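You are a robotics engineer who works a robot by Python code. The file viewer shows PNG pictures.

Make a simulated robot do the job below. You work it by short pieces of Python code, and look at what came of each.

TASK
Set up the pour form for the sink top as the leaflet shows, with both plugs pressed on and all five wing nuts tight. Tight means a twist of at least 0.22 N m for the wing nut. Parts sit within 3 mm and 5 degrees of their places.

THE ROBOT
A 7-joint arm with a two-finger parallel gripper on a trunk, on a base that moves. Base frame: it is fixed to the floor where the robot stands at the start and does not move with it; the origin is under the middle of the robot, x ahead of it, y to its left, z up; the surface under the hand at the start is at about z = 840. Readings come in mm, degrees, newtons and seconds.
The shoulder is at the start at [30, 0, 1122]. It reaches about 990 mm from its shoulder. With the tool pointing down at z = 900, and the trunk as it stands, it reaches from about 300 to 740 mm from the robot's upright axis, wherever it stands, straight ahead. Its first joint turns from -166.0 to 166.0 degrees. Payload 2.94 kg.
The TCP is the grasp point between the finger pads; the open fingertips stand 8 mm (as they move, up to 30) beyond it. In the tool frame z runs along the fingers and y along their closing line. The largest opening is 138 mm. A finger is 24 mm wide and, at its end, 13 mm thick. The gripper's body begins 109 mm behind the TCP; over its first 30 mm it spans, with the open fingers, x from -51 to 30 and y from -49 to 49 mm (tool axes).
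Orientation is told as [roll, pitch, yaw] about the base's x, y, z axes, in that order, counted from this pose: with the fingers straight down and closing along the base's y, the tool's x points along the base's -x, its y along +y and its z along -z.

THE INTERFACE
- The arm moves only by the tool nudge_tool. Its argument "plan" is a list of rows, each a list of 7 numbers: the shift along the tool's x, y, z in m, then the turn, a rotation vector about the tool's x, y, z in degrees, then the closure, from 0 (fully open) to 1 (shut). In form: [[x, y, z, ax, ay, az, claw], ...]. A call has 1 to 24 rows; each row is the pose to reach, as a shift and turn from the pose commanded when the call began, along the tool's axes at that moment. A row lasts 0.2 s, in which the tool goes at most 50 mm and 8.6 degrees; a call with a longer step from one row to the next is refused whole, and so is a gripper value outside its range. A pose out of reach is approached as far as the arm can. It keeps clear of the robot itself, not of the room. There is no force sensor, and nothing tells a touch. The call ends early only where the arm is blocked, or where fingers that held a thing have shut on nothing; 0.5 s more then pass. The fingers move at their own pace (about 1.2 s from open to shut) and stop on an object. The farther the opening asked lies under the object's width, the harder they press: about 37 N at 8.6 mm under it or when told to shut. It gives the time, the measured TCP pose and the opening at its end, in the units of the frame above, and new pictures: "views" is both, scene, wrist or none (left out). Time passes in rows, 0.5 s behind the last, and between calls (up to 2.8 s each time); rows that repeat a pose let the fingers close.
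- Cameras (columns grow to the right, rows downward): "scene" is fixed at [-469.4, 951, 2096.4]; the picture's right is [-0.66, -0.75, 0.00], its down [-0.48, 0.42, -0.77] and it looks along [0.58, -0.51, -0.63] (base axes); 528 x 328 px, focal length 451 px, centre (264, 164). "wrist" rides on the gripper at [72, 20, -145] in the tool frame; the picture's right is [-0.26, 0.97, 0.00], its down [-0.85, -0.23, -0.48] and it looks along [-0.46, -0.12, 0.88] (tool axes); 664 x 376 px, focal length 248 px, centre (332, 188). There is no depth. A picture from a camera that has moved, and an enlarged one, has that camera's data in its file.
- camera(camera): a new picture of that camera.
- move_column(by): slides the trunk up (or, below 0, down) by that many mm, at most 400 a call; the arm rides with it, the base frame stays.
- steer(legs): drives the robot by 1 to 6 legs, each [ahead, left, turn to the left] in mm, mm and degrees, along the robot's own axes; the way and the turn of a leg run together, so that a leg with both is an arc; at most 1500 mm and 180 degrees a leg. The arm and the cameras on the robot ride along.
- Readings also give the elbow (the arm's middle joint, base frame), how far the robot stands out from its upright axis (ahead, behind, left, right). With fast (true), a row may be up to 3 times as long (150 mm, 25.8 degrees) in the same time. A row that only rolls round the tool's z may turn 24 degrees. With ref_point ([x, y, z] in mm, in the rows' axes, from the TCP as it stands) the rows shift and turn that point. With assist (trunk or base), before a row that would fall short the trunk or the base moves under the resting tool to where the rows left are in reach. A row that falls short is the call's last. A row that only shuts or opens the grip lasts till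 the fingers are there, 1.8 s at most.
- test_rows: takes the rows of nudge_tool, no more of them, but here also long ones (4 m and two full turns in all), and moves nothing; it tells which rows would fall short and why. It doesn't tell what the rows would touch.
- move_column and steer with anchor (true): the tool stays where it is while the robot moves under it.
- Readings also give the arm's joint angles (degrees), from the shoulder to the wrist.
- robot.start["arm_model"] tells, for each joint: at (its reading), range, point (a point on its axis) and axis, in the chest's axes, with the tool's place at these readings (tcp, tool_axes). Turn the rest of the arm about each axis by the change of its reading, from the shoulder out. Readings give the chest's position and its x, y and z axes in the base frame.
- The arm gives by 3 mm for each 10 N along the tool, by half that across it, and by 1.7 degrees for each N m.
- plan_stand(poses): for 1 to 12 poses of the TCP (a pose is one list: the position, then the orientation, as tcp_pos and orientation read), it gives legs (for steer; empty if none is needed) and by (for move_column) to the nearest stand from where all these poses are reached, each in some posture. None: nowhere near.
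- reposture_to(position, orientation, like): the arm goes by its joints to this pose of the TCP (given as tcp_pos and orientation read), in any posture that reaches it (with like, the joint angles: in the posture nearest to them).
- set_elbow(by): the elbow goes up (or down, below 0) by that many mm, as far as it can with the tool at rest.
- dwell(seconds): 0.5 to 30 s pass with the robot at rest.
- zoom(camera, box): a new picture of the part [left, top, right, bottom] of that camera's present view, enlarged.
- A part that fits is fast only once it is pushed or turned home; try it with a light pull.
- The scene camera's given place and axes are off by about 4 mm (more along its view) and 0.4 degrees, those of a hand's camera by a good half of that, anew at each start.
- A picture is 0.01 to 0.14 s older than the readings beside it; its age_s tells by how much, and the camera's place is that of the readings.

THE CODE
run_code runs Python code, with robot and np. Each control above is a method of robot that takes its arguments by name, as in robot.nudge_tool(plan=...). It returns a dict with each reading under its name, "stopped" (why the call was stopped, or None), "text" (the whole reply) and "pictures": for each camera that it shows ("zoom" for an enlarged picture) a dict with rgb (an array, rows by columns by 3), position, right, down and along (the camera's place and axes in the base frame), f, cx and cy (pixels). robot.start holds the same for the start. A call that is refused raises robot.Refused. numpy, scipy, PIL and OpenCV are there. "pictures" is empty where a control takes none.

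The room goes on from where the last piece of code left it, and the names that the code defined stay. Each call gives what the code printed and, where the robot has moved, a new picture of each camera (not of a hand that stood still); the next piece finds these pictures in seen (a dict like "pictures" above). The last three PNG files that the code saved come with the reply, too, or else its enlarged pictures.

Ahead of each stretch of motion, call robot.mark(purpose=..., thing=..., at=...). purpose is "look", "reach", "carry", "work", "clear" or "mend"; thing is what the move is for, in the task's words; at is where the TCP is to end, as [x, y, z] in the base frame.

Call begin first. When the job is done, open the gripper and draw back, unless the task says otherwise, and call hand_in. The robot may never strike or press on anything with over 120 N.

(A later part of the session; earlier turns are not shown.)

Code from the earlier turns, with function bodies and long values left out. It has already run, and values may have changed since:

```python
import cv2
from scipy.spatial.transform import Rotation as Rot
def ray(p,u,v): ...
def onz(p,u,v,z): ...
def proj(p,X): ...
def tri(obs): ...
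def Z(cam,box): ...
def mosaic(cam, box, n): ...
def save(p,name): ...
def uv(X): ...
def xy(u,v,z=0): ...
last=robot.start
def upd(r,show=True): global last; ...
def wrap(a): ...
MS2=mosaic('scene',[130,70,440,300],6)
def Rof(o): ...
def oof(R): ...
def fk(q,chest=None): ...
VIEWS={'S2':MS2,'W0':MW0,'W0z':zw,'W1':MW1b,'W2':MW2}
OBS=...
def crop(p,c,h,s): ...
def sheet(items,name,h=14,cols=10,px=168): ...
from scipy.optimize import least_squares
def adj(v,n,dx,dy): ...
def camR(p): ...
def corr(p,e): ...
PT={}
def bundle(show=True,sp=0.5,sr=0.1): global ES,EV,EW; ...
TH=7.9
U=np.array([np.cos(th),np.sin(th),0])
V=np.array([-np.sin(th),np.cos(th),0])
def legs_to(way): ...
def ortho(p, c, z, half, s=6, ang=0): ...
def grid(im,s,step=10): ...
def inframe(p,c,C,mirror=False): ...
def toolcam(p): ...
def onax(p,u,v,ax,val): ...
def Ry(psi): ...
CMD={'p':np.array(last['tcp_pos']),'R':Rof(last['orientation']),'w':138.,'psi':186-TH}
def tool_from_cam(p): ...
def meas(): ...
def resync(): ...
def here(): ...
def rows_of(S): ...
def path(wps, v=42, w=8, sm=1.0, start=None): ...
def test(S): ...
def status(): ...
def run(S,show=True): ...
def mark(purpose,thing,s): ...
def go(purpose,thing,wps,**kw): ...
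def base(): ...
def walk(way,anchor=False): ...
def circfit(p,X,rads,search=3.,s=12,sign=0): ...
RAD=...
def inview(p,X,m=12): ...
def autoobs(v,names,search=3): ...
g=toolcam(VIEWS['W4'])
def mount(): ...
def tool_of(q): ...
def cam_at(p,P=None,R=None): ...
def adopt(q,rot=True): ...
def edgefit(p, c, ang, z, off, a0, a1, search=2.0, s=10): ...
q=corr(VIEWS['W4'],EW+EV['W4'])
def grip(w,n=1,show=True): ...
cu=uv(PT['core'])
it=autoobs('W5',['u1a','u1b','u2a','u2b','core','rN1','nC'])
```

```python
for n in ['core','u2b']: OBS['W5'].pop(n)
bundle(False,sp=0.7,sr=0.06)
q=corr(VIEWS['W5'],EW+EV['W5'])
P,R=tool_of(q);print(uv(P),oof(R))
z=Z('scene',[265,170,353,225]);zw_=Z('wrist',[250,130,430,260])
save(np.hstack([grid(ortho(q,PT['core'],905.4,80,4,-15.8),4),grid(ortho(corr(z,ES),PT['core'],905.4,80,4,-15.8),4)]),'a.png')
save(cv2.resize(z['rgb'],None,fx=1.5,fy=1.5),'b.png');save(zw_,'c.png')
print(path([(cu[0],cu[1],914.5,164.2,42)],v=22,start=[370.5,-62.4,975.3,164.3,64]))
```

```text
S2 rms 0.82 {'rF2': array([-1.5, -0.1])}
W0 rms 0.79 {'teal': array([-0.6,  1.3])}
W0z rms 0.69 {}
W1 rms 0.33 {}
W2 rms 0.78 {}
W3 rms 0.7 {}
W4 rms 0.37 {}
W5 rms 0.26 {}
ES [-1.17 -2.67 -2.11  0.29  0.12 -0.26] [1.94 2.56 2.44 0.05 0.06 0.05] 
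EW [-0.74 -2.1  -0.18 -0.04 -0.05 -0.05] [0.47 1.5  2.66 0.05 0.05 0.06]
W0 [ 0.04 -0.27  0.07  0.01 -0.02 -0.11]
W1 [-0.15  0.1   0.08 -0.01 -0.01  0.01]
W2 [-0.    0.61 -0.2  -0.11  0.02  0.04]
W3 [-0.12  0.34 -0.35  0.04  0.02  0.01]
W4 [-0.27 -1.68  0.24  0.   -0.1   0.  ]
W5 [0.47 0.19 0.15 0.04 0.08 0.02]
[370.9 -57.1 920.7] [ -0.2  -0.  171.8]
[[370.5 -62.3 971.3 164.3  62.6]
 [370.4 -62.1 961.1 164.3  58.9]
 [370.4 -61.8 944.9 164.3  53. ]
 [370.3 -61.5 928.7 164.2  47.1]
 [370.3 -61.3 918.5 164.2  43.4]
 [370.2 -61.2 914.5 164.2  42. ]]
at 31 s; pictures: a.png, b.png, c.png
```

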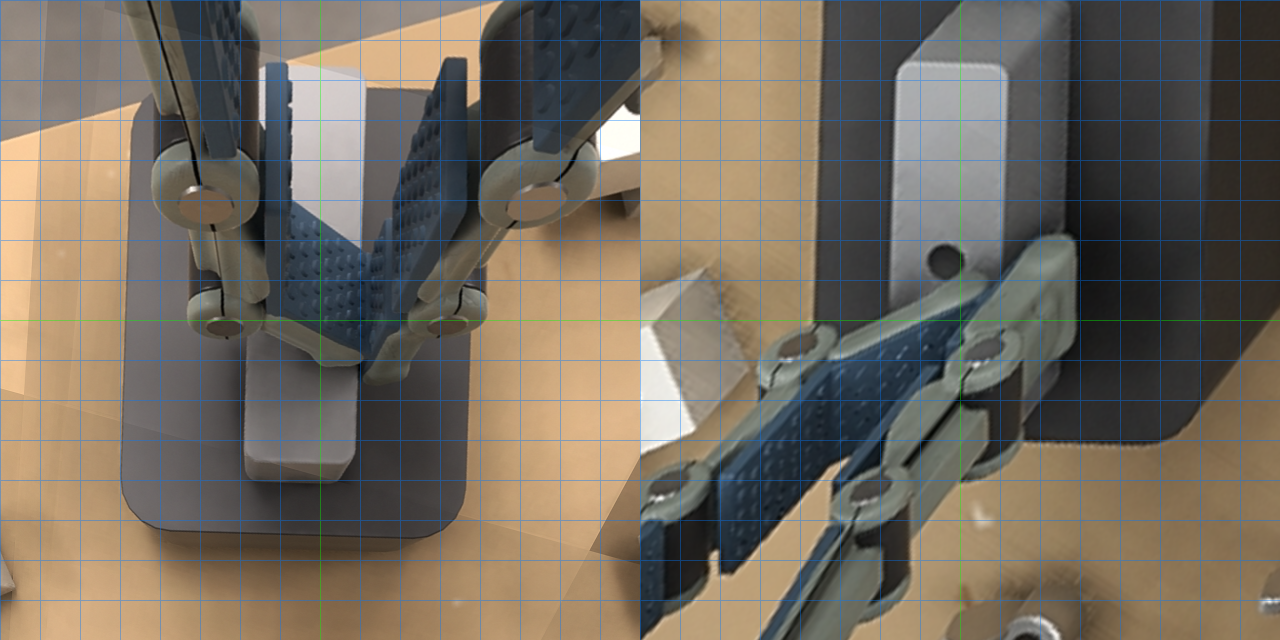

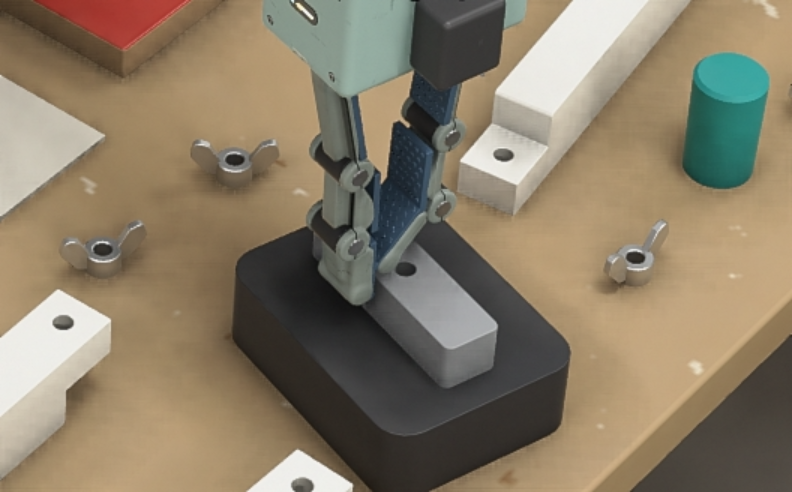

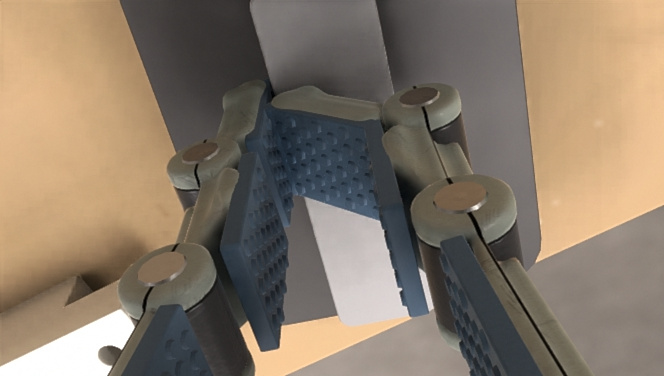

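```python
cn=cu+np.array([-14.3*np.cos(np.radians(15.8))-3.7*np.sin(np.radians(15.8)),14.3*np.sin(np.radians(15.8))-3.7*np.cos(np.radians(15.8)),0]);print(cn)
mark('mend','basin block',[cn[0],cn[1],948])
s=here()
run([[s[0],s[1],921,164.2,16],[s[0],s[1],931,164.2,16],[s[0],s[1],941,164.2,60],[s[0]-4,s[1],947,164,60],[s[0]-11,s[1],948,163.3,60],[cn[0],cn[1],948,163,60]])
VIEWS['W6']=mosaic('wrist',[0,0,664,330],3);save(VIEWS['W6']['rgb'][::2,::2],'a.png')
PT['core2']=xy(*cn);RAD['core2']=4.7
it=autoobs('W6',['u1a','u1b','u2a','core2','rN1','nC','teal']);sheet(it,'b.png',cols=8,px=140)
print(last['text'])
```

```text
[355.5 -60.9 905.4]
t 32.2 cmd [355.47 -60.89 948.   163.    60.  ] | read-cmd [ 0.76  0.86 -0.7 ] cam-cmd [-0.08 -0.06 -1.27] rot [ 0.04 -0.16 -0.02] [-0.1   0.02 -0.1 ] w 59.6 q [2.2, 59.6, -34.5, 52.3, 30.3, 75.5, -12.8] trunk 112.0  
t: 32.2
tcp_pos: [361.1, -10.5, 947.3]
orientation: [0.1, 0.0, 170.8]
grip_width: 59.6
joint angles: [2.2, 59.6, -34.5, 52.3, 30.3, 75.5, -12.8]
elbow: [687.2, -122.3, 1280.2]
joints allow a turn about the tool's z of: [190.0, -170.0]
trunk travel left (down, up): [-342.0, 112.0]
robot x, y, heading: [1044.9, -110.1, -172.0]
stands out: [716.0, 283.0, 283.0, 283.0]
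chest position: [1042.9, -107.5, 1120.9]
chest axes: [[-0.9907, -0.1358, 0.0001], [0.1358, -0.9907, 0.0], [0.0001, 0.0, 1.0]]
at 32 s; pictures: scene, wrist, a.png, b.png
```

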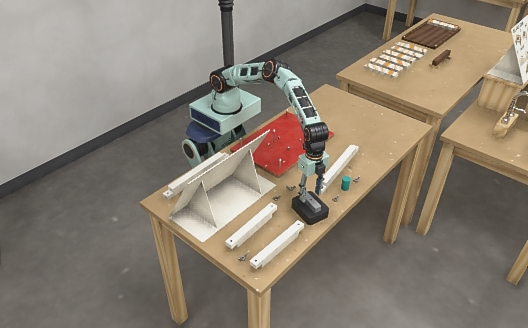

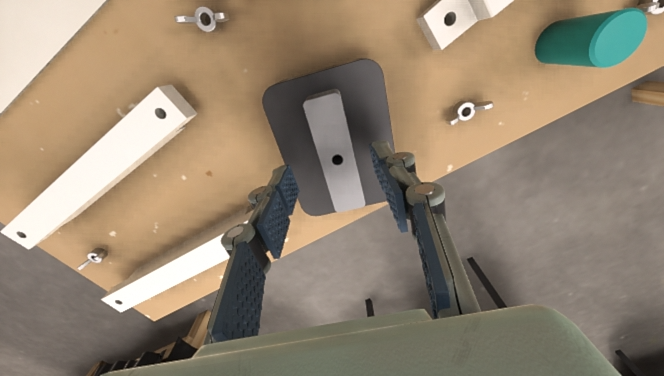

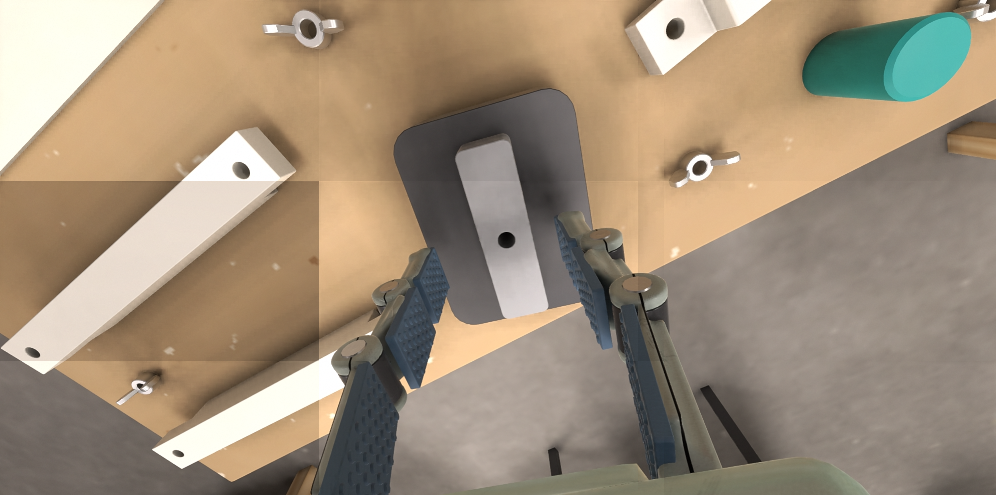

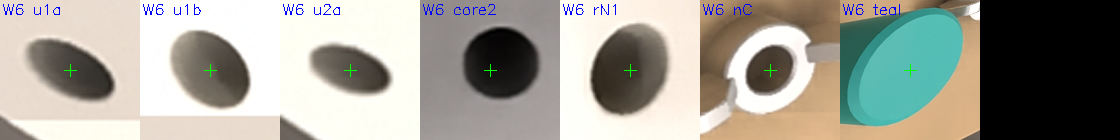

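```python
def pnp(q0,obs,sp=0.7,sr=0.07,show=True):
    # obs: list of (picture(with same pose as q0), pixel, X)
    def res(e):
        out=[e/[sp,sp,sp,sr,sr,sr]]
        for p,c,X in obs:
            q=corr(p,e);sg=np.hypot(0.4,0.12*q['f']/((X-q['position'])@q['along']));out.append((proj(q,X)-c)/sg)
        return np.concatenate(out)
    s=least_squares(res,np.zeros(6),loss='soft_l1',f_scale=2)
    if show: print('pnp resid',np.linalg.norm(s.fun[6:].reshape(-1,2),axis=1))
    return s.x
def zoomat(cam,X,q=None,k=6):
    W,H=(528,328) if cam=='scene' else (664,376)
    if q is None: q=corr(robot.camera(camera=cam)['pictures'][cam],ES if cam=='scene' else EW)
    c=proj(q,X);x0=np.clip(c[0]-W/k/2,0,W-W/k);y0=np.clip(c[1]-H/k/2,0,H-H/k)
    p=Z(cam,[x0,y0,x0+W/k,y0+H/k]);p.update({a:q[a] for a in ('position','right','down','along')});return p
LOG=[]
def locate(names,search=3.5,name='b.png'):
    raw=robot.camera(camera='wrist')['pictures']['wrist'];q=corr(raw,EW);obs=[];it=[]
    for n in names:
        if not inview(q,PT[n],6):continue
        p=zoomat('wrist',PT[n],q,4 if n in('teal','yel') else 6);X=circfit(p,PT[n],RAD[n],search);c=proj(p,X);obs.append((p,c,PT[n]))
        it.append((n,p,c,(np.max(RAD[n])*1.4+2)*p['f']/((X-p['position'])@p['along'])))
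    print([i[0] for i in it]);e=pnp(q,obs)
    LOG.append(dict(raw=raw,cmd=dict(CMD),read=(last['tcp_pos'],last['orientation']),obs={i[0]:(np.array(i[2])-[i[1]['cx'],i[1]['cy']])/i[1]['f'] for i in it}))
    if name: sheet(it,name,cols=max(len(it),1),px=120)
    return corr(q,e)
def same(p,q): p=dict(p);p.update({a:q[a] for a in ('position','right','down','along')});return p
OBS['W6'].pop('core2')
q=locate(['u1a','u1b','u2a','rN1','nC','nB','teal']);adopt(q,False)
q6=same(VIEWS['W6'],q);X=circfit(q6,PT['core2'],4.7,8);cu=uv(X);print(cu)
e=[edgefit(q6,X,-17,X[2],o,-42,42,3) for o in (-14,14)];print(e)
psi=180+(e[0][1]+e[1][1])/2
assert abs(e[0][1]-e[1][1])<.5
go('mend','basin block',[(cu[0],cu[1],940,psi,60),(cu[0],cu[1],915.5,psi,60)],v=7,sm=.6)
z=Z('wrist',[250,110,430,260])
```

```text
['u1a', 'u1b', 'u2a', 'rN1', 'nC', 'nB', 'teal']
pnp resid [0.6 0.7 0.2 0.5 1.  0.4 0.8]
true-cmd [ 0.77  0.25 -0.33] [-0.   -0.16 -0.04]
[355.3 -65.  905.4]
[(np.float64(-13.97), np.float64(-17.65), 0.99), (np.float64(13.9), np.float64(-17.48), 1.0)]
t 33.9 cmd [355.3  -65.   915.5  162.44  60.  ] | read-cmd [-0.02  1.77 -0.7 ] cam-cmd [ 0.65  0.12 -1.46] rot [-0.03 -0.04 -0.03] [-0.21 -0.07  0.16] w 59.6 q [1.7, 61.4, -33.6, 54.3, 30.8, 71.8, -12.5] trunk 112.0
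at 34 s; pictures: scene, wrist, b.png
```

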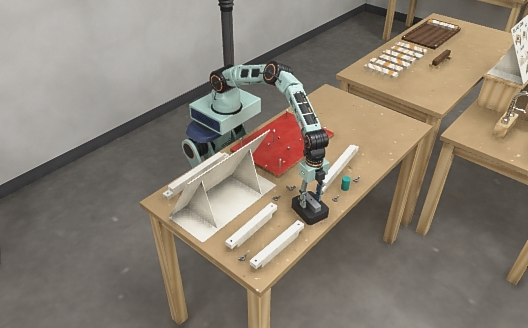

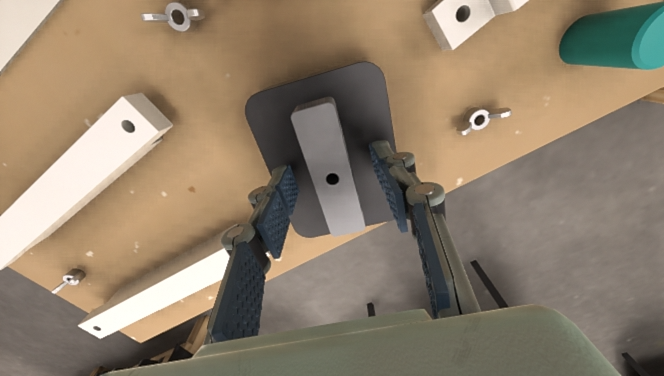

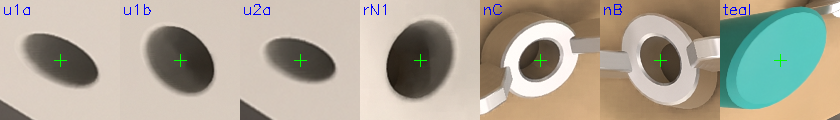

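```python
mark('reach','basin block',here());grip(16)
Gc=mosaic('wrist',[230,50,450,280],4);save(Gc,'a.png')
q=locate(['u1b','u2a','rN1','nC','nB'],name=None);P,R=tool_of(q);print(uv(P),oof(R))
q6=same(Gc,q);X=circfit(q6,xy(*cu),4.7,5);print(uv(X),R.T@(X-P),[edgefit(q6,X,-17.5,X[2],o,-42,42,3) for o in (-14,14)])
```

```text
t 34.9 cmd [355.3  -65.   915.5  162.44  16.  ] | read-cmd [ 0.09  1.85 -0.5 ] cam-cmd [ 0.74  0.19 -1.36] rot [-0.04 -0.03 -0.04] [-0.21 -0.07  0.16] w 27.9 q [1.7, 61.3, -33.5, 54.3, 30.8, 71.8, -12.6] trunk 112.0  
['u1b', 'u2a', 'rN1', 'nC', 'nB']
pnp resid [0.2 0.2 0.1 0.2 0.4]
[355.3 -64.6 915.5] [  0.1   0.  170.4]
[355.3 -65.  905.4] [ 0.1  0.4 10.1] [(np.float64(-14.07), np.float64(-18.64), 0.52), (np.float64(13.85), np.float64(-17.5), 0.89)]
at 35 s; pictures: scene, wrist, a.png
```

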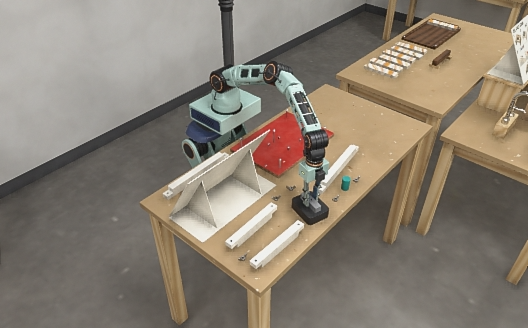

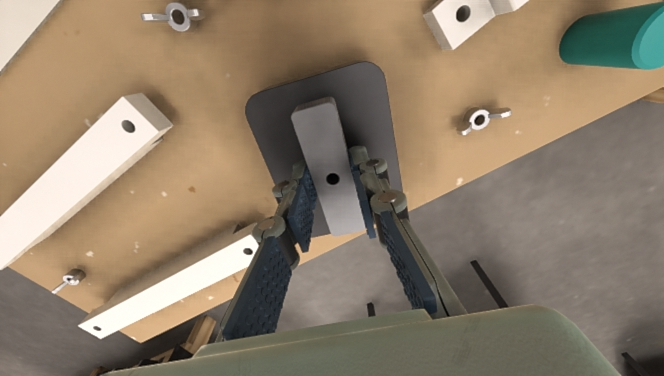

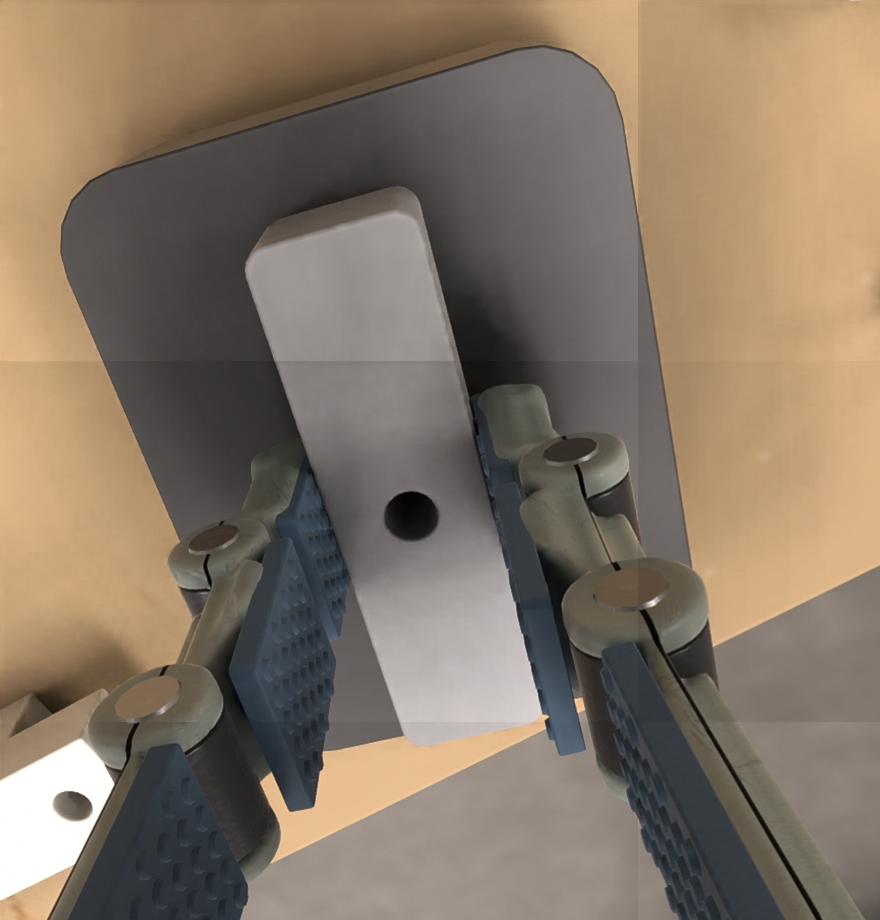

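```python
sC=uv(PT['sC'])
S=path([(None,None,1010,None,None,25),(440,-255,1045,135,None,35),(sC[0],sC[1],1050,90,None,35),(sC[0],sC[1],1022,90,None,10)])
t=test(np.vstack([S,[[sC[0],sC[1],930,90,16]]]))
if 'every row' in t['text']:
    mark('carry','basin block',[sC[0],sC[1],934]);run(S)
    q=locate(['sFL','sFR','sNL','sNR','pY','pT','rF2','yel'])
    zs=zoomat('scene',PT['sC'],k=5)
```

```text
test: every row is in reach
t 40.0 cmd [ 740.7  -303.36 1022.     90.     16.  ] | read-cmd [ 0.91  0.46 -0.3 ] cam-cmd [ 0.89  0.49 -0.37] rot [ 0.04 -0.41  0.29] [ 0.06 -0.4   0.3 ] w 27.9 q [-66.9, -19.5, -46.7, 139.9, -17.0, 55.3, 121.4] trunk 112.0  
['sFL', 'sNL', 'pY', 'pT', 'rF2', 'yel']
pnp resid [37.3  4.8  0.7  3.4  2.4  1.4]
at 40 s; pictures: scene, wrist, b.png
```

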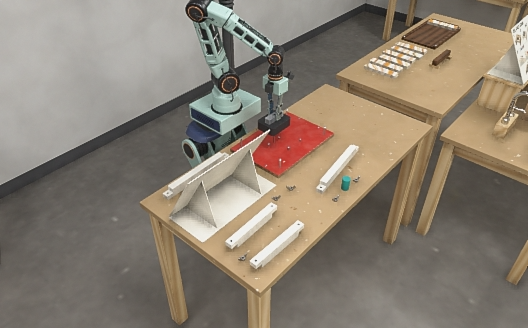

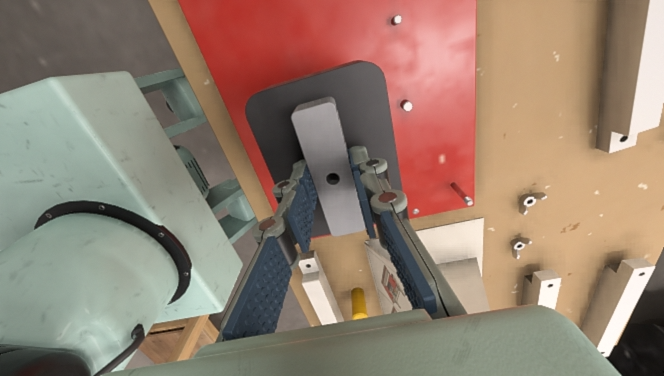

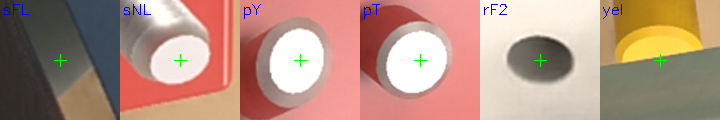

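```python
LOG.pop()
q=locate(['sNL','pY','pT','rF2','nA','nB','rN1','u1b','u2b'])
def addlog(v,i=-1):
    L=LOG[i];p=dict(L['raw']);p.update(f=1488.,cx=0,cy=0);VIEWS[v]=p;OBS[v]={n:tuple(c*1488.) for n,c in L['obs'].items()}
addlog('W7');bundle(False,sp=0.7,sr=0.08)
q=corr(LOG[-1]['raw'],EW+EV['W7']);P,R=tool_of(q)
with np.printoptions(precision=2): print(uv(P),oof(R)-[0,0,TH],uv(PT['sC']),mount()[0])
p=zoomat('wrist',P-[0,0,10],q,2.4)
def tv(p): return cam_at(p,np.zeros(3),Ry(0))   # tool at origin, yaw 0 in table frame: u=-x_tool, v=+y_tool
for pp in (Gc,p):
    t=tv(pp);X=circfit(t,np.array([0,0,-10.1]),4.7,3);print(uv(X).round(2).tolist(),[edgefit(t,X,0,-10.1,o,-42,42,1.2) for o in (-14,14)],[edgefit(t,X,0,-34.1,o,10,45,1.2) for o in (-50,50)] if pp is Gc else '')
SC=corr(MS2,ES)
zs=zoomat('scene',PT['sC']+[0,0,20],k=6);save(cv2.resize(zs['rgb'],None,fx=1.5,fy=1.5),'a.png')
for a,b in [('sFL','sFR'),('sNL','sNR'),('sFL','sNL'),('sFR','sNR'),('pA','pB')]:
    d=PT[a]-PT[b];print(a,b,np.linalg.norm(d).round(2),np.degrees(np.arctan2(d[1],d[0])).round(2))
```

```text
['sNL', 'pY', 'pT', 'rF2', 'nA', 'nB', 'rN1', 'u1b', 'u2b']
pnp resid [3.5 1.2 2.4 0.2 1.9 1.3 1.2 0.5 1. ]
S2 rms 0.85 {'rF2': array([-1.6, -0.1])}
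W0 rms 0.79 {'teal': array([-0.6,  1.2])}
W0z rms 0.72 {}
W1 rms 0.35 {}
W2 rms 0.79 {}
W3 rms 0.72 {}
W4 rms 0.42 {}
W5 rms 0.21 {}
W6 rms 0.26 {}
W7 rms 0.39 {}
ES [-1.5  -2.4  -2.82  0.29  0.14 -0.25] [1.7  2.53 2.41 0.05 0.05 0.04] 
EW [-0.62 -2.17 -0.3  -0.04 -0.05 -0.03] [0.43 1.48 2.65 0.04 0.04 0.06]
W0 [-0.31 -0.31 -0.05  0.03 -0.06 -0.12]
W1 [-0.09  0.1   0.09 -0.03 -0.01  0.01]
W2 [ 0.06  0.19 -0.12 -0.12  0.02  0.05]
W3 [ 0.01  0.32 -0.18  0.05  0.01  0.02]
W4 [ 0.01 -1.76  0.63 -0.   -0.12 -0.  ]
W5 [0.62 0.1  0.53 0.03 0.08 0.01]
W6 [-0.54 -0.11 -0.65  0.01  0.01  0.03]
W7 [ 0.2   0.71 -0.23 -0.01  0.05 -0.02]
[ 741.39 -302.27 1022.18] [-0.38  0.   90.33] [ 740.61 -303.92  932.94] [  74.14   19.94 -144.23]
[-0.15, 0.54, -10.1] [(np.float64(-13.86), np.float64(-0.0), 0.88), (np.float64(14.06), np.float64(-1.14), 0.56)] [(np.float64(-50.75), np.float64(1.17), 0.2), (np.float64(49.86), np.float64(-0.05), 0.83)]
[-0.21, 0.66, -10.1] [(np.float64(-13.9), np.float64(0.02), 0.75), (np.float64(13.68), np.float64(-0.49), 0.74)] 
sFL sFR 329.31 97.88
sNL sNR 329.68 97.89
sFL sNL 229.58 7.8
sFR sNR 229.55 7.89
pA pB 72.1 97.86
at 40 s; pictures: b.png, a.png
```

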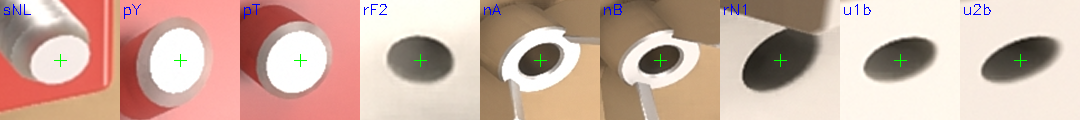

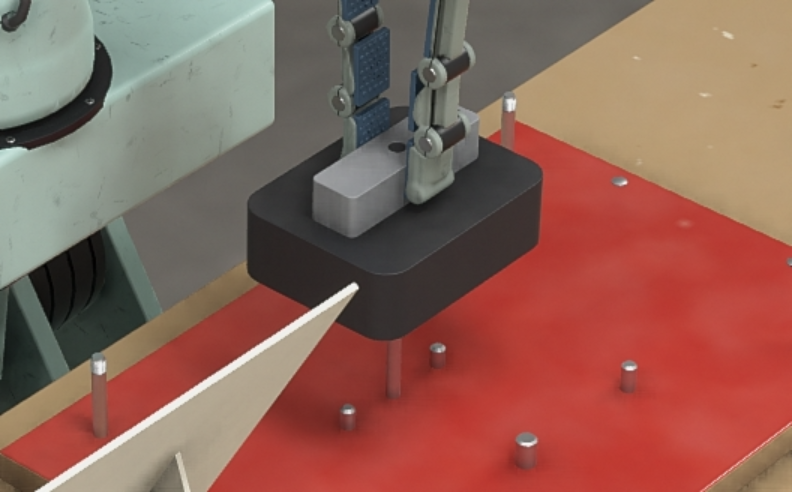

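```python
def rot2(d,psi):
    a=np.radians(psi);return np.array([d[0]*np.cos(a)-d[1]*np.sin(a),d[0]*np.sin(a)+d[1]*np.cos(a)])
adopt(q);sC=uv(PT['sC']);tg=sC[:2]-rot2([-0.2,0.65],90)
go('carry','basin block',[(tg[0],tg[1],1011,90,None)],v=7,sm=.5)
q=locate(['sNL','pY','pT','rF2','nA','nB','rN1','u1b'],name=None);P,R=tool_of(q)
def pr(*a):
    with np.printoptions(precision=2): print(*a)
H=P+R@[0.2,0.65,10.1];pr(uv(P),oof(R)-[0,0,TH],'bottom-stud',uv(P+R@[0.2,0.65,74.3]-PT['sC']))
zs=zoomat('scene',H,k=6);X=circfit(zs,H,4.7,3);pr('scene',uv(X-H))
```

```text
true-cmd [0.69 1.09 0.18] [ 0.05 -0.38  0.33]
t 40.9 cmd [ 741.26 -303.72 1011.     90.     16.  ] | read-cmd [-1.25  0.23 -0.4 ] cam-cmd [ 0.55 -0.54  0.8 ] rot [ 0.02  0.13 -0.16] [-0.04  0.3  -0.2 ] w 27.9 q [-66.7, -18.2, -47.0, 141.3, -16.9, 52.2, 121.7] trunk 112.0  
['sNL', 'pY', 'pT', 'rF2', 'nA', 'nB', 'rN1', 'u1b']
pnp resid [0.5 0.5 0.4 0.6 0.4 0.5 0.5 0.5]
[ 740.86 -303.11 1011.03] [ 0.28 -0.05 89.86] bottom-stud [-0.76  0.69  3.8 ]
scene [-0.28 -0.53  0.  ]
at 41 s; pictures: scene, wrist, 342_zoom.png, 343_zoom.png, 345_zoom.png
```

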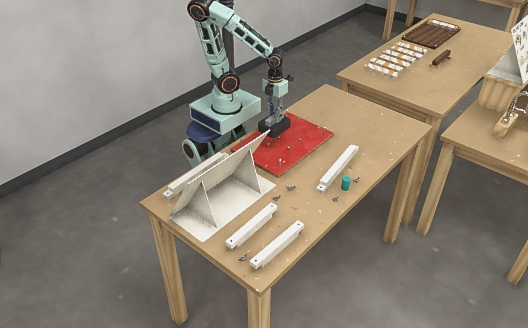

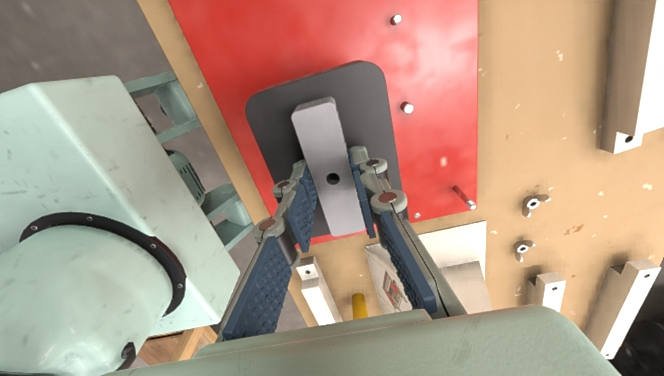

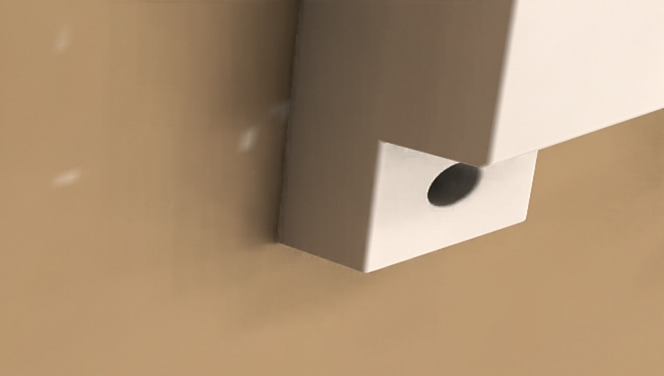

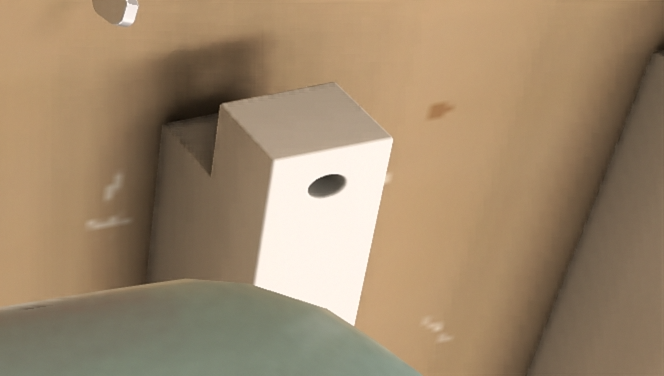

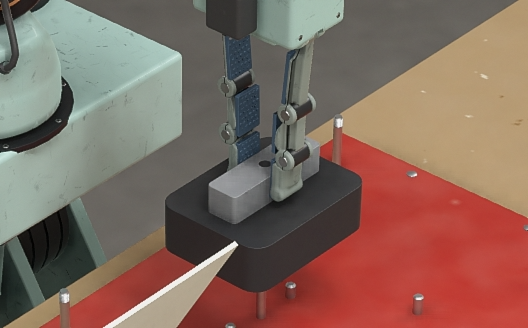

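```python
def dz(): return (meas()[0]-CMD['p'])[2]
def blank(): save(np.zeros((8,8,3),np.uint8),'z.png')
s=here()+[0.8,-0.5,0,0,0]
mark('carry','basin block',[s[0],s[1],934])
run([[s[0],s[1],z,90,16] for z in (1009.5,1007.5,1005.5,1003,1000)])
q=locate(['sNL','pY','pT','rF2','nA','nB','u1b']);P,R=tool_of(q)
pr(uv(P),oof(R)-[0,0,TH],'bottom-stud',uv(P+R@[0.2,0.65,74.3]-PT['sC']))
if P[2]<1001.5:
    go('carry','basin block',[(s[0]-.2,s[1],951,90.1,None)],v=9,sm=.7)
    q=locate(['sNL','pY','pT','nA','nB']);P,R=tool_of(q)
    pr(uv(P),oof(R)-[0,0,TH],'bottom-stud',uv(P+R@[0.2,0.65,74.3]-PT['sC']))
```

```text
t 42.4 cmd [ 742.06 -304.22 1000.     90.     16.  ] | read-cmd [-0.03  0.05  0.5 ] cam-cmd [-1.27 -0.83  0.06] rot [ 0.17  0.32 -0.15] [ 0.23  0.54 -0.2 ] w 27.9 q [-67.0, -16.4, -47.7, 142.4, -16.3, 49.7, 121.2] trunk 112.0  
['sNL', 'pY', 'pT', 'rF2', 'nA', 'nB', 'u1b']
pnp resid [0.6 0.8 1.6 0.5 0.7 0.4 0.3]
[ 741.57 -304.42 1000.37] [ 0.32 -0.24 89.84] bottom-stud [-0.11 -0.39 -6.87]
t 44.4 cmd [ 741.86 -304.22  951.     90.1    16.  ] | read-cmd [-0.55  0.65  0.  ] cam-cmd [-1.25 -0.8  -0.58] rot [-0.03  0.28 -0.26] [-0.04  0.3  -0.3 ] w 27.9 q [-69.4, -5.7, -55.0, 146.2, -7.9, 37.0, 111.0] trunk 112.0  
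['sNL', 'pY', 'pT', 'nA', 'nB']
pnp resid [0.7 1.  1.9 0.5 0.6]
[ 741.14 -304.07  951.23] [ 0.28 -0.05 89.85] bottom-stud [ -0.49  -0.28 -56.  ]
at 44 s; pictures: scene, wrist, b.png
```

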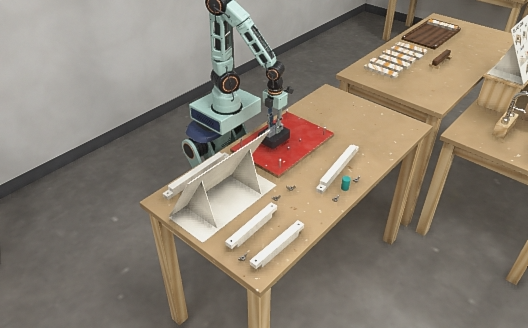

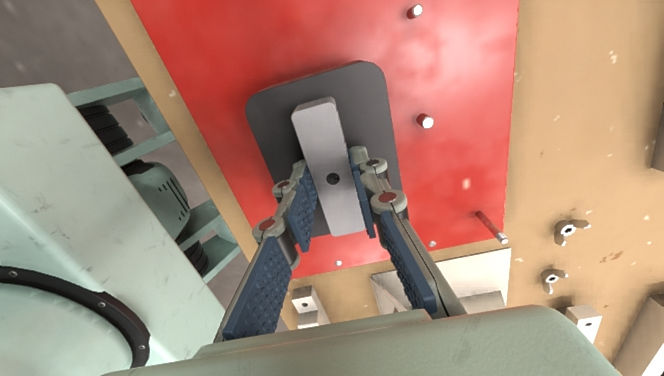

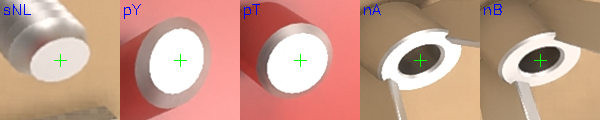

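```python
S=path([(742.1,-304.0,942,90.15,None,3),(742.1,-304.0,932.7,90.15,None,5)],sm=.5)
t=test(S)
if 'every row' in t['text']:
    run(S)
    q=locate(['sNL','pY','pT','nA','nB'],name=None);P,R=tool_of(q)
    pr(uv(P),oof(R)-[0,0,TH],'bottom-stud',uv(P+R@[0.2,0.65,74.3]-PT['sC']))
    save(np.hstack([zoomat('scene',PT['sC']-[0,0,30])['rgb'],zoomat('wrist',PT['sC'],k=3)['rgb'][24:352]]),'a.png')
```

```text
test: every row is in reach
t 46.2 cmd [ 742.1  -304.    932.7    90.15   16.  ] | read-cmd [-1.69 -0.25  1.1 ] cam-cmd [-0.01 -0.73  1.68] rot [ 0.13 -0.08 -0.31] [ 0.1   0.01 -0.45] w 27.9 q [-69.8, 0.0, -56.9, 146.9, -0.3, 33.1, 103.2] trunk 112.0  
['sNL', 'pY', 'pT', 'nA', 'nB']
pnp resid [1.2 0.5 1.3 0.8 0.6]
[ 740.64 -303.94  934.55] [ 0.   -0.17 89.89] bottom-stud [ -0.62   0.   -72.69]
at 46 s; pictures: scene, wrist, a.png
```

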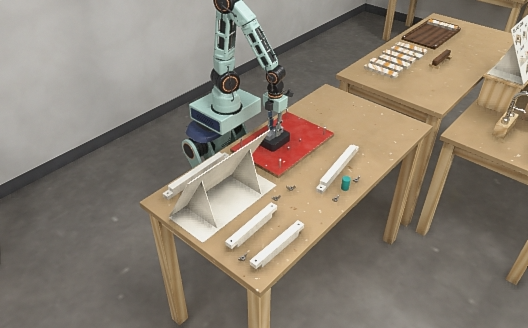

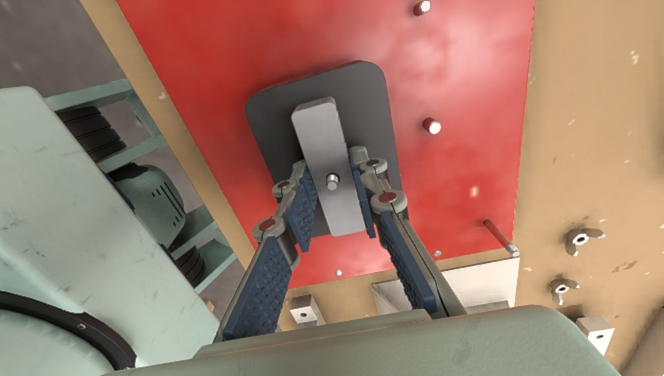

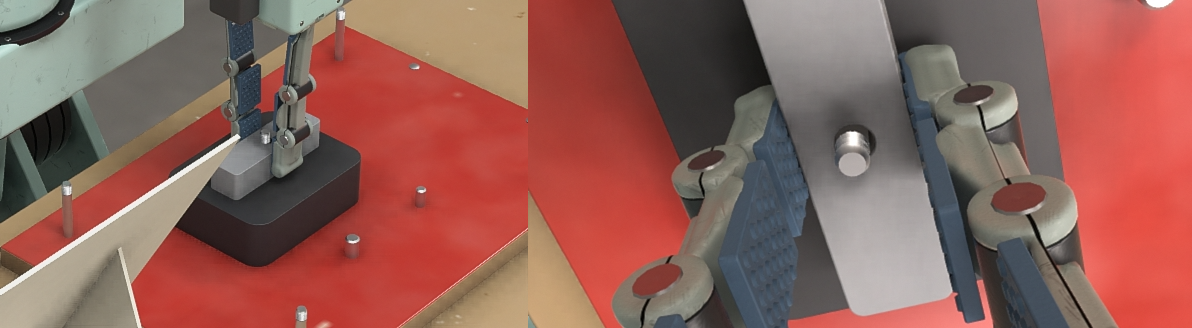

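```python
RAD['pY']=2.9;RAD['pT']=4.7
CMD['p']=xy(741.4,-304,933)
mark('clear','basin block',[741,-304,985]);s=here();run([[s[0],s[1],934,90,58]],False)
y=uv(PT['yel']);print(y)
S=path([(None,None,988,None,None,16),(y[0],y[1],990,180,None,35),(y[0],y[1],945,180,None,14)])
t=test(S)
if 'every row' in t['text']:
    mark('reach','yellow plug',[y[0],y[1],897]);run(S)
    q=locate(['yel','rF2','rF1','sFL','sNL']);P,R=tool_of(q);pr(uv(P),oof(R)-[0,0,TH])
```

```text
[779.   26.5 896.5]
test: every row is in reach
t 51.7 cmd [779.04  26.54 945.   180.    58.  ] | read-cmd [ 1.53  0.13 -0.4 ] cam-cmd [ 0.03  0.3  -0.25] rot [-0.2   0.3  -0.57] [-0.34  0.26 -0.5 ] w 57.6 q [-58.7, -62.8, -85.5, 130.7, -66.0, 75.4, 7.9] trunk 112.0  
['yel', 'rF2', 'rF1', 'sNL']
pnp resid [3.4 2.1 2.1 0.9]
[778.76  26.   944.11] [   0.27   -0.31 -180.51]
at 52 s; pictures: scene, wrist, b.png
```

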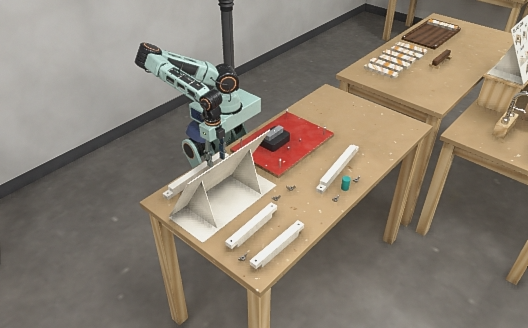

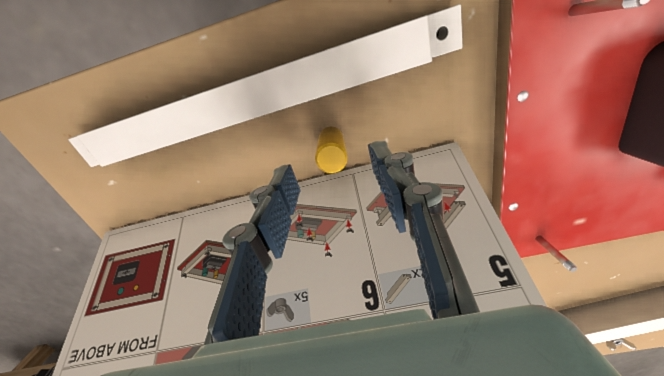

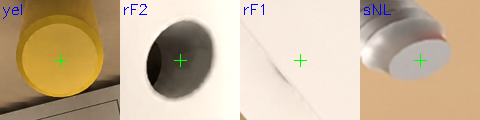

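```python
print('elbow',uv(np.array(last['elbow'])))
LOG[-1]['obs'].pop('rF1');addlog('W8');bundle(False,sp=0.7,sr=0.08)
q=corr(LOG[-1]['raw'],EW+EV['W8']);adopt(q,False);y=uv(PT['yel']);print(y,PT['teal'][2])
go('reach','yellow plug',[(y[0],y[1],935,180,None),(y[0],y[1],897,180,None)],v=10,sm=.7)
def free(tol=2.5):
    d=meas()[0]-CMD['p'];ok=np.linalg.norm(d)<tol
    if not ok: print('NOT FREE',uv(d))
    return ok
def inhand(zt,rad,k=4,search=4,c=(0,0)):
    t=tv(robot.camera(camera='wrist')['pictures']['wrist']);X0=xy(c[0],c[1],-zt)
    p=zoomat('wrist',X0,t,k);X=circfit(p,X0,rad,search);return uv(X),p
if free():
    pr(inhand(0.6,11.7)[0]);grip(14)
    h,p=inhand(0.6,11.7);pr(h);save(p,'a.png')
```

```text
elbow [1127.1   39.7 1288. ]
S2 rms 0.88 {'rF2': array([-1.7, -0.1])}
W0 rms 0.78 {'teal': array([-0.6,  1.2])}
W0z rms 0.72 {}
W1 rms 0.33 {}
W2 rms 0.97 {'yel': array([0.9, 1.6])}
W3 rms 0.6 {}
W4 rms 0.41 {}
W5 rms 0.21 {}
W6 rms 0.26 {}
W7 rms 0.38 {}
W8 rms 0.55 {}
ES [-1.23 -2.41 -2.8   0.29  0.13 -0.26] [1.67 2.52 2.38 0.05 0.05 0.04] 
EW [-0.58 -2.16 -0.2  -0.04 -0.04 -0.04] [0.42 1.48 2.65 0.04 0.04 0.05]
W0 [-0.35 -0.32 -0.07  0.03 -0.06 -0.13]
W1 [-0.05  0.06  0.06 -0.02 -0.01  0.01]
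W2 [-0.09  0.24 -0.14 -0.14  0.01  0.04]
W3 [-0.13  0.4  -0.18  0.05  0.    0.  ]
W4 [-0.09 -1.71  0.59 -0.   -0.12 -0.01]
W5 [0.54 0.15 0.5  0.03 0.08 0.  ]
W6 [-0.64 -0.06 -0.69  0.01  0.01  0.03]
W7 [ 0.22  0.87 -0.26 -0.01  0.04 -0.02]
W8 [ 0.56 -0.27  0.17  0.01  0.02  0.05]
true-cmd [ 0.03 -0.36 -0.54] [-0.24  0.29 -0.6 ]
[778.8  26.7 896.5] 896.5630195005361
t 53.5 cmd [778.77  26.66 897.   180.    58.  ] | read-cmd [-0.32 -0.    0.8 ] cam-cmd [ 0.78 -0.68 -0.31] rot [-0.28  0.34 -0.59] [-0.34  0.26 -0.5 ] w 57.6 q [-61.3, -65.5, -93.1, 132.4, -73.1, 71.2, 10.7] trunk 112.0  
[ 0.58 -0.64 -0.6 ]
t 54.4 cmd [778.77  26.66 897.   180.    14.  ] | read-cmd [-0.23 -0.12  0.8 ] cam-cmd [-0.5  -0.34 -1.14] rot [-0.2   0.3   0.06] [-0.34  0.26  0.  ] w 25.6 q [-61.3, -65.5, -93.1, 132.5, -73.1, 71.2, 10.2] trunk 112.0  
[ 0.66  0.47 -0.6 ]
at 54 s; pictures: scene, wrist, a.png
```

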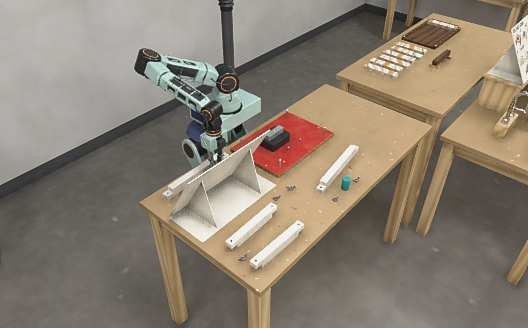

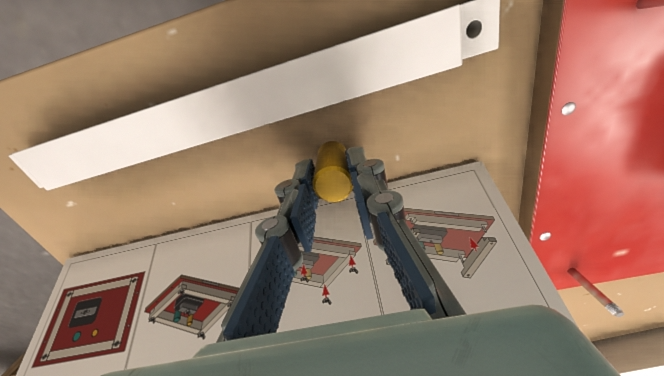

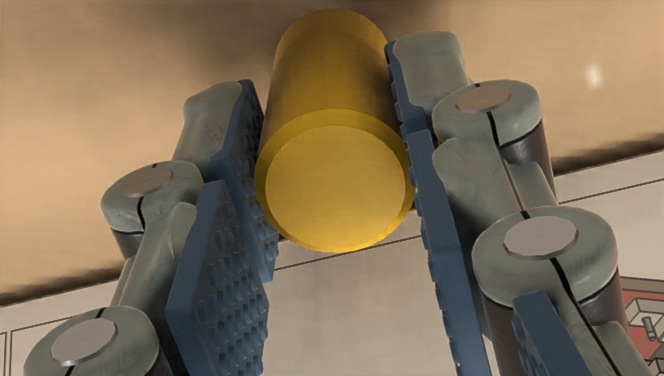

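```python
pY=uv(PT['pY']);tg=pY[:2]-rot2([0.4,0.47],180)
S=path([(None,None,1000,None,None,25),(760,-170,1025,180,None,35),(tg[0],tg[1],1025,180,None,35),(tg[0],tg[1],960,180,None,20),(tg[0],tg[1],939,180,None,9)])
t=test(S)
if 'every row' in t['text']:
    mark('carry','yellow plug',[tg[0],tg[1],916]);run(S)
    q=locate(['pT','sC','sNR','sNL','rN1','rN2','nA']);P,R=tool_of(q);pr(uv(P),oof(R)-[0,0,TH])
    h,p=inhand(0.6,11.7);pr(h,'bottom-pin',uv(P+R@[-(h[0]-.29),h[1],56]-PT['pY']))
    print('elbow',uv(np.array(last['elbow'])))
    save(zoomat('scene',PT['pY']+[0,0,20]),'a.png')
```

```text
test: every row is in reach
t 60.3 cmd [ 653.11 -387.86  939.    180.     14.  ] | read-cmd [-0.68  0.31  1.4 ] cam-cmd [-1.69 -1.21  1.71] rot [-0.35  0.28  0.05] [-0.32  0.16  0.1 ] w 25.6 q [-143.8, -29.2, -111.5, 127.9, -38.2, 46.9, 57.6] trunk 112.0  
['pT', 'sC', 'sNR', 'sNL', 'rN1', 'rN2', 'nA']
pnp resid [ 2.2  2.3  1.1  1.9 24.4  1.8  2.9]
[ 651.13 -386.67  940.69] [   0.23   -0.46 -179.98]
[ 0.66  0.44 -0.6 ] bottom-pin [-2.39  0.99  8.91]
elbow [ 821.2 -165.5 1430.1]
at 60 s; pictures: scene, wrist, b.png, a.png
```

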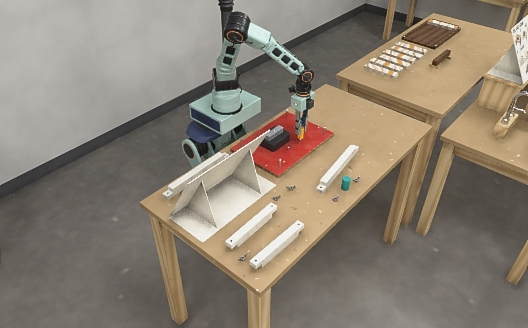

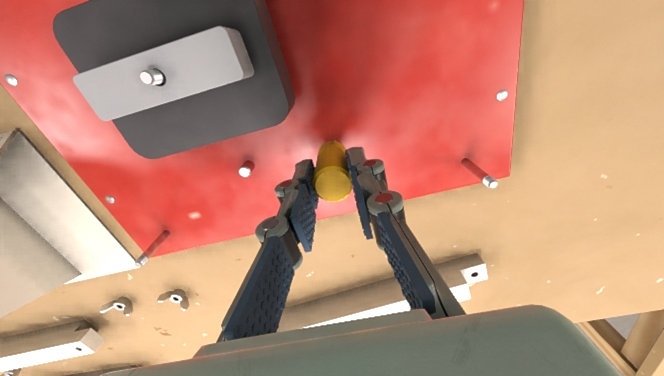

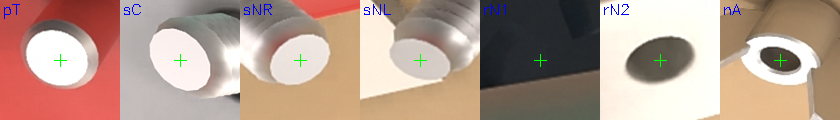

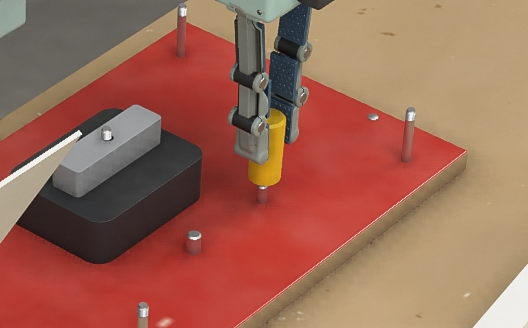

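```python
LOG[-1]['obs'].pop('rN1');addlog('W9')
import io,contextlib
def qb():
    with contextlib.redirect_stdout(io.StringIO()) as f: bundle(False,sp=0.7,sr=0.08)
    L=f.getvalue().split('\n');print([l for l in L if 'rms' in l][-1],[l for l in L if l.startswith('EW')])
qb();q=corr(LOG[-1]['raw'],EW+EV['W9']);P,R=tool_of(q)
h,p=inhand(0.6,11.7);B=np.array([-(h[0]-.29),h[1],56]);d=uv(P+R@B-PT['pY']);pr(h,d)
def shift(d,n=3,dpsi=0,w=None,show=True):
    s=here();f=(1-np.cos(np.pi*np.arange(1,n+1)/n))/2 if n>2 else np.arange(1,n+1)/n
    run([np.r_[s[:3]+a*np.array(d),s[3]+a*dpsi,s[4] if w is None else w] for a in f],show)
adopt(q,False)
shift([-d[0],-d[1],-(d[2]-1.5)])
q=locate(['pT','sC','sNR','sNL','rN2','nA'],name=None);P,R=tool_of(q);d=uv(P+R@B-PT['pY']);pr(uv(P),d)
def overlay(p,circs,s=3,h=60):
    c=proj(p,circs[0][0]);im=crop(p,c,h,s);t=np.linspace(0,2*np.pi,40)
    for X,r,col in circs:
        for a in (proj(p,X+r*np.stack([np.cos(t),np.sin(t),0*t],1))-c+h)*s: cv2.circle(im,(int(a[0]),int(a[1])),1,col,-1)
    return im
save(overlay(zoomat('scene',PT['pY']+[0,0,20]),[(P+R@B+[0,0,1.5],13,(0,0,255)),(PT['pY']-[0,0,16.5],4,(0,255,0))],6,36),'a.png')
```

```text
W9 rms 0.25 {} ['EW [-0.89 -2.41 -0.26 -0.06 -0.04 -0.02] [0.4  1.49 2.68 0.04 0.04 0.05]']
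[ 0.38  0.21 -0.6 ] [-2.27  1.1   9.33]
true-cmd [-1.94  0.62  1.74] [-0.3   0.33 -0.01]
t 61.5 cmd [ 653.44 -388.34  932.91  180.     14.  ] | read-cmd [ 1.96 -0.33  0.49] cam-cmd [ 1.1  -0.08 -0.74] rot [-0.26  0.24  0.01] [-0.32  0.16  0.1 ] w 25.6 q [-145.2, -29.7, -112.8, 128.7, -39.4, 45.7, 59.0] trunk 112.0  
['pT', 'sC', 'sNR', 'sNL', 'rN2', 'nA']
pnp resid [0.3 0.3 0.3 0.  0.4 0.1]
[ 654.23 -388.51  932.49] [ 0.82 -0.15  1.07]
at 62 s; pictures: scene, wrist, a.png
```

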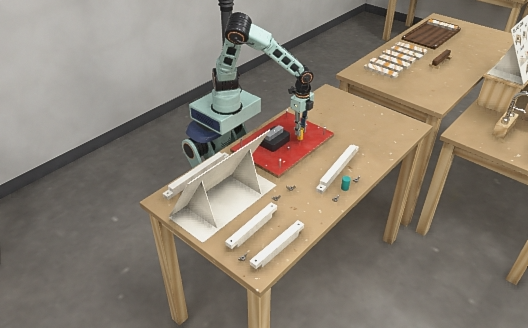

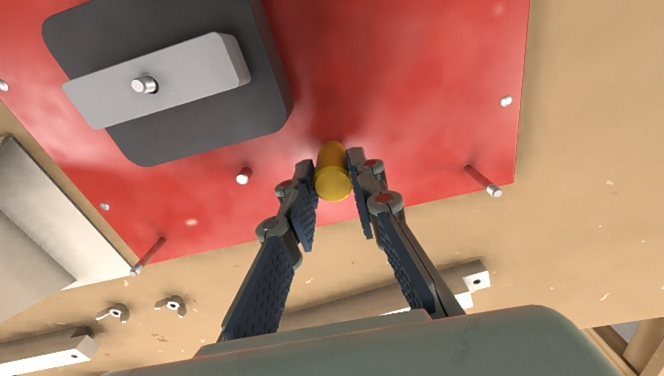

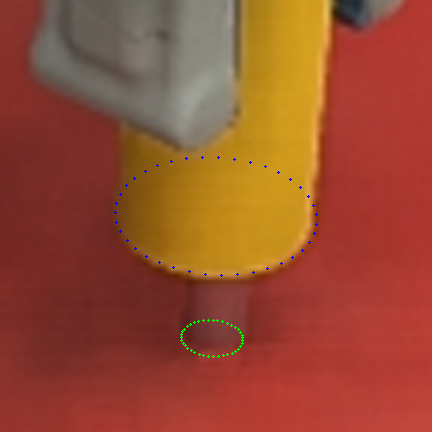

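```python
adopt(q,False);s=here()+[-0.65,0.1,0,0,0]
mark('work','yellow plug',[s[0],s[1],915])
run([[s[0],s[1],z,180,14] for z in (932,930.5,928.5,926,922,918,914,912)])
def plugstate(pin,rad,names):
    q=locate(names,name=None);P,R=tool_of(q);h,p=inhand(0.6,rad)
    pr('tcp',uv(P),'give',uv(P-CMD['p']),'inhand',h,'bottom-pin',uv(P+R@B-PT[pin]),'bottom above plate',(P+R@B)[2]-PT['cNL'][2]);return q,P,R
q,P,R=plugstate('pY',11.7,['pT','sC','sNR','sNL','rN2','nA'])
save(overlay(zoomat('scene',PT['pY']+[0,0,20]),[(P+R@B+[0,0,1.5],13,(0,0,255))],4,60),'a.png')
```

```text
true-cmd [ 0.79 -0.17 -0.43] [-0.27  0.3   0.03]
t 63.4 cmd [ 653.58 -388.41  912.    180.     14.  ] | read-cmd [ 0.1  -1.03  4.9 ] cam-cmd [-1.04  0.01  2.25] rot [-0.18  0.45 -0.16] [-0.25  0.37  0.  ] w 25.6 q [-148.3, -31.5, -116.3, 129.1, -42.7, 43.8, 61.5] trunk 112.0  
['pT', 'sC', 'sNR', 'sNL', 'rN2', 'nA']
pnp resid [0.8 0.1 0.4 0.4 0.4 0.3]
tcp [ 652.96 -388.34  915.43] give [-0.62  0.07  3.43] inhand [ 0.38  0.19 -0.6 ] bottom-pin [ -0.58   0.13 -15.98] bottom above plate 0.2628760427440966
at 63 s; pictures: scene, wrist, a.png
```

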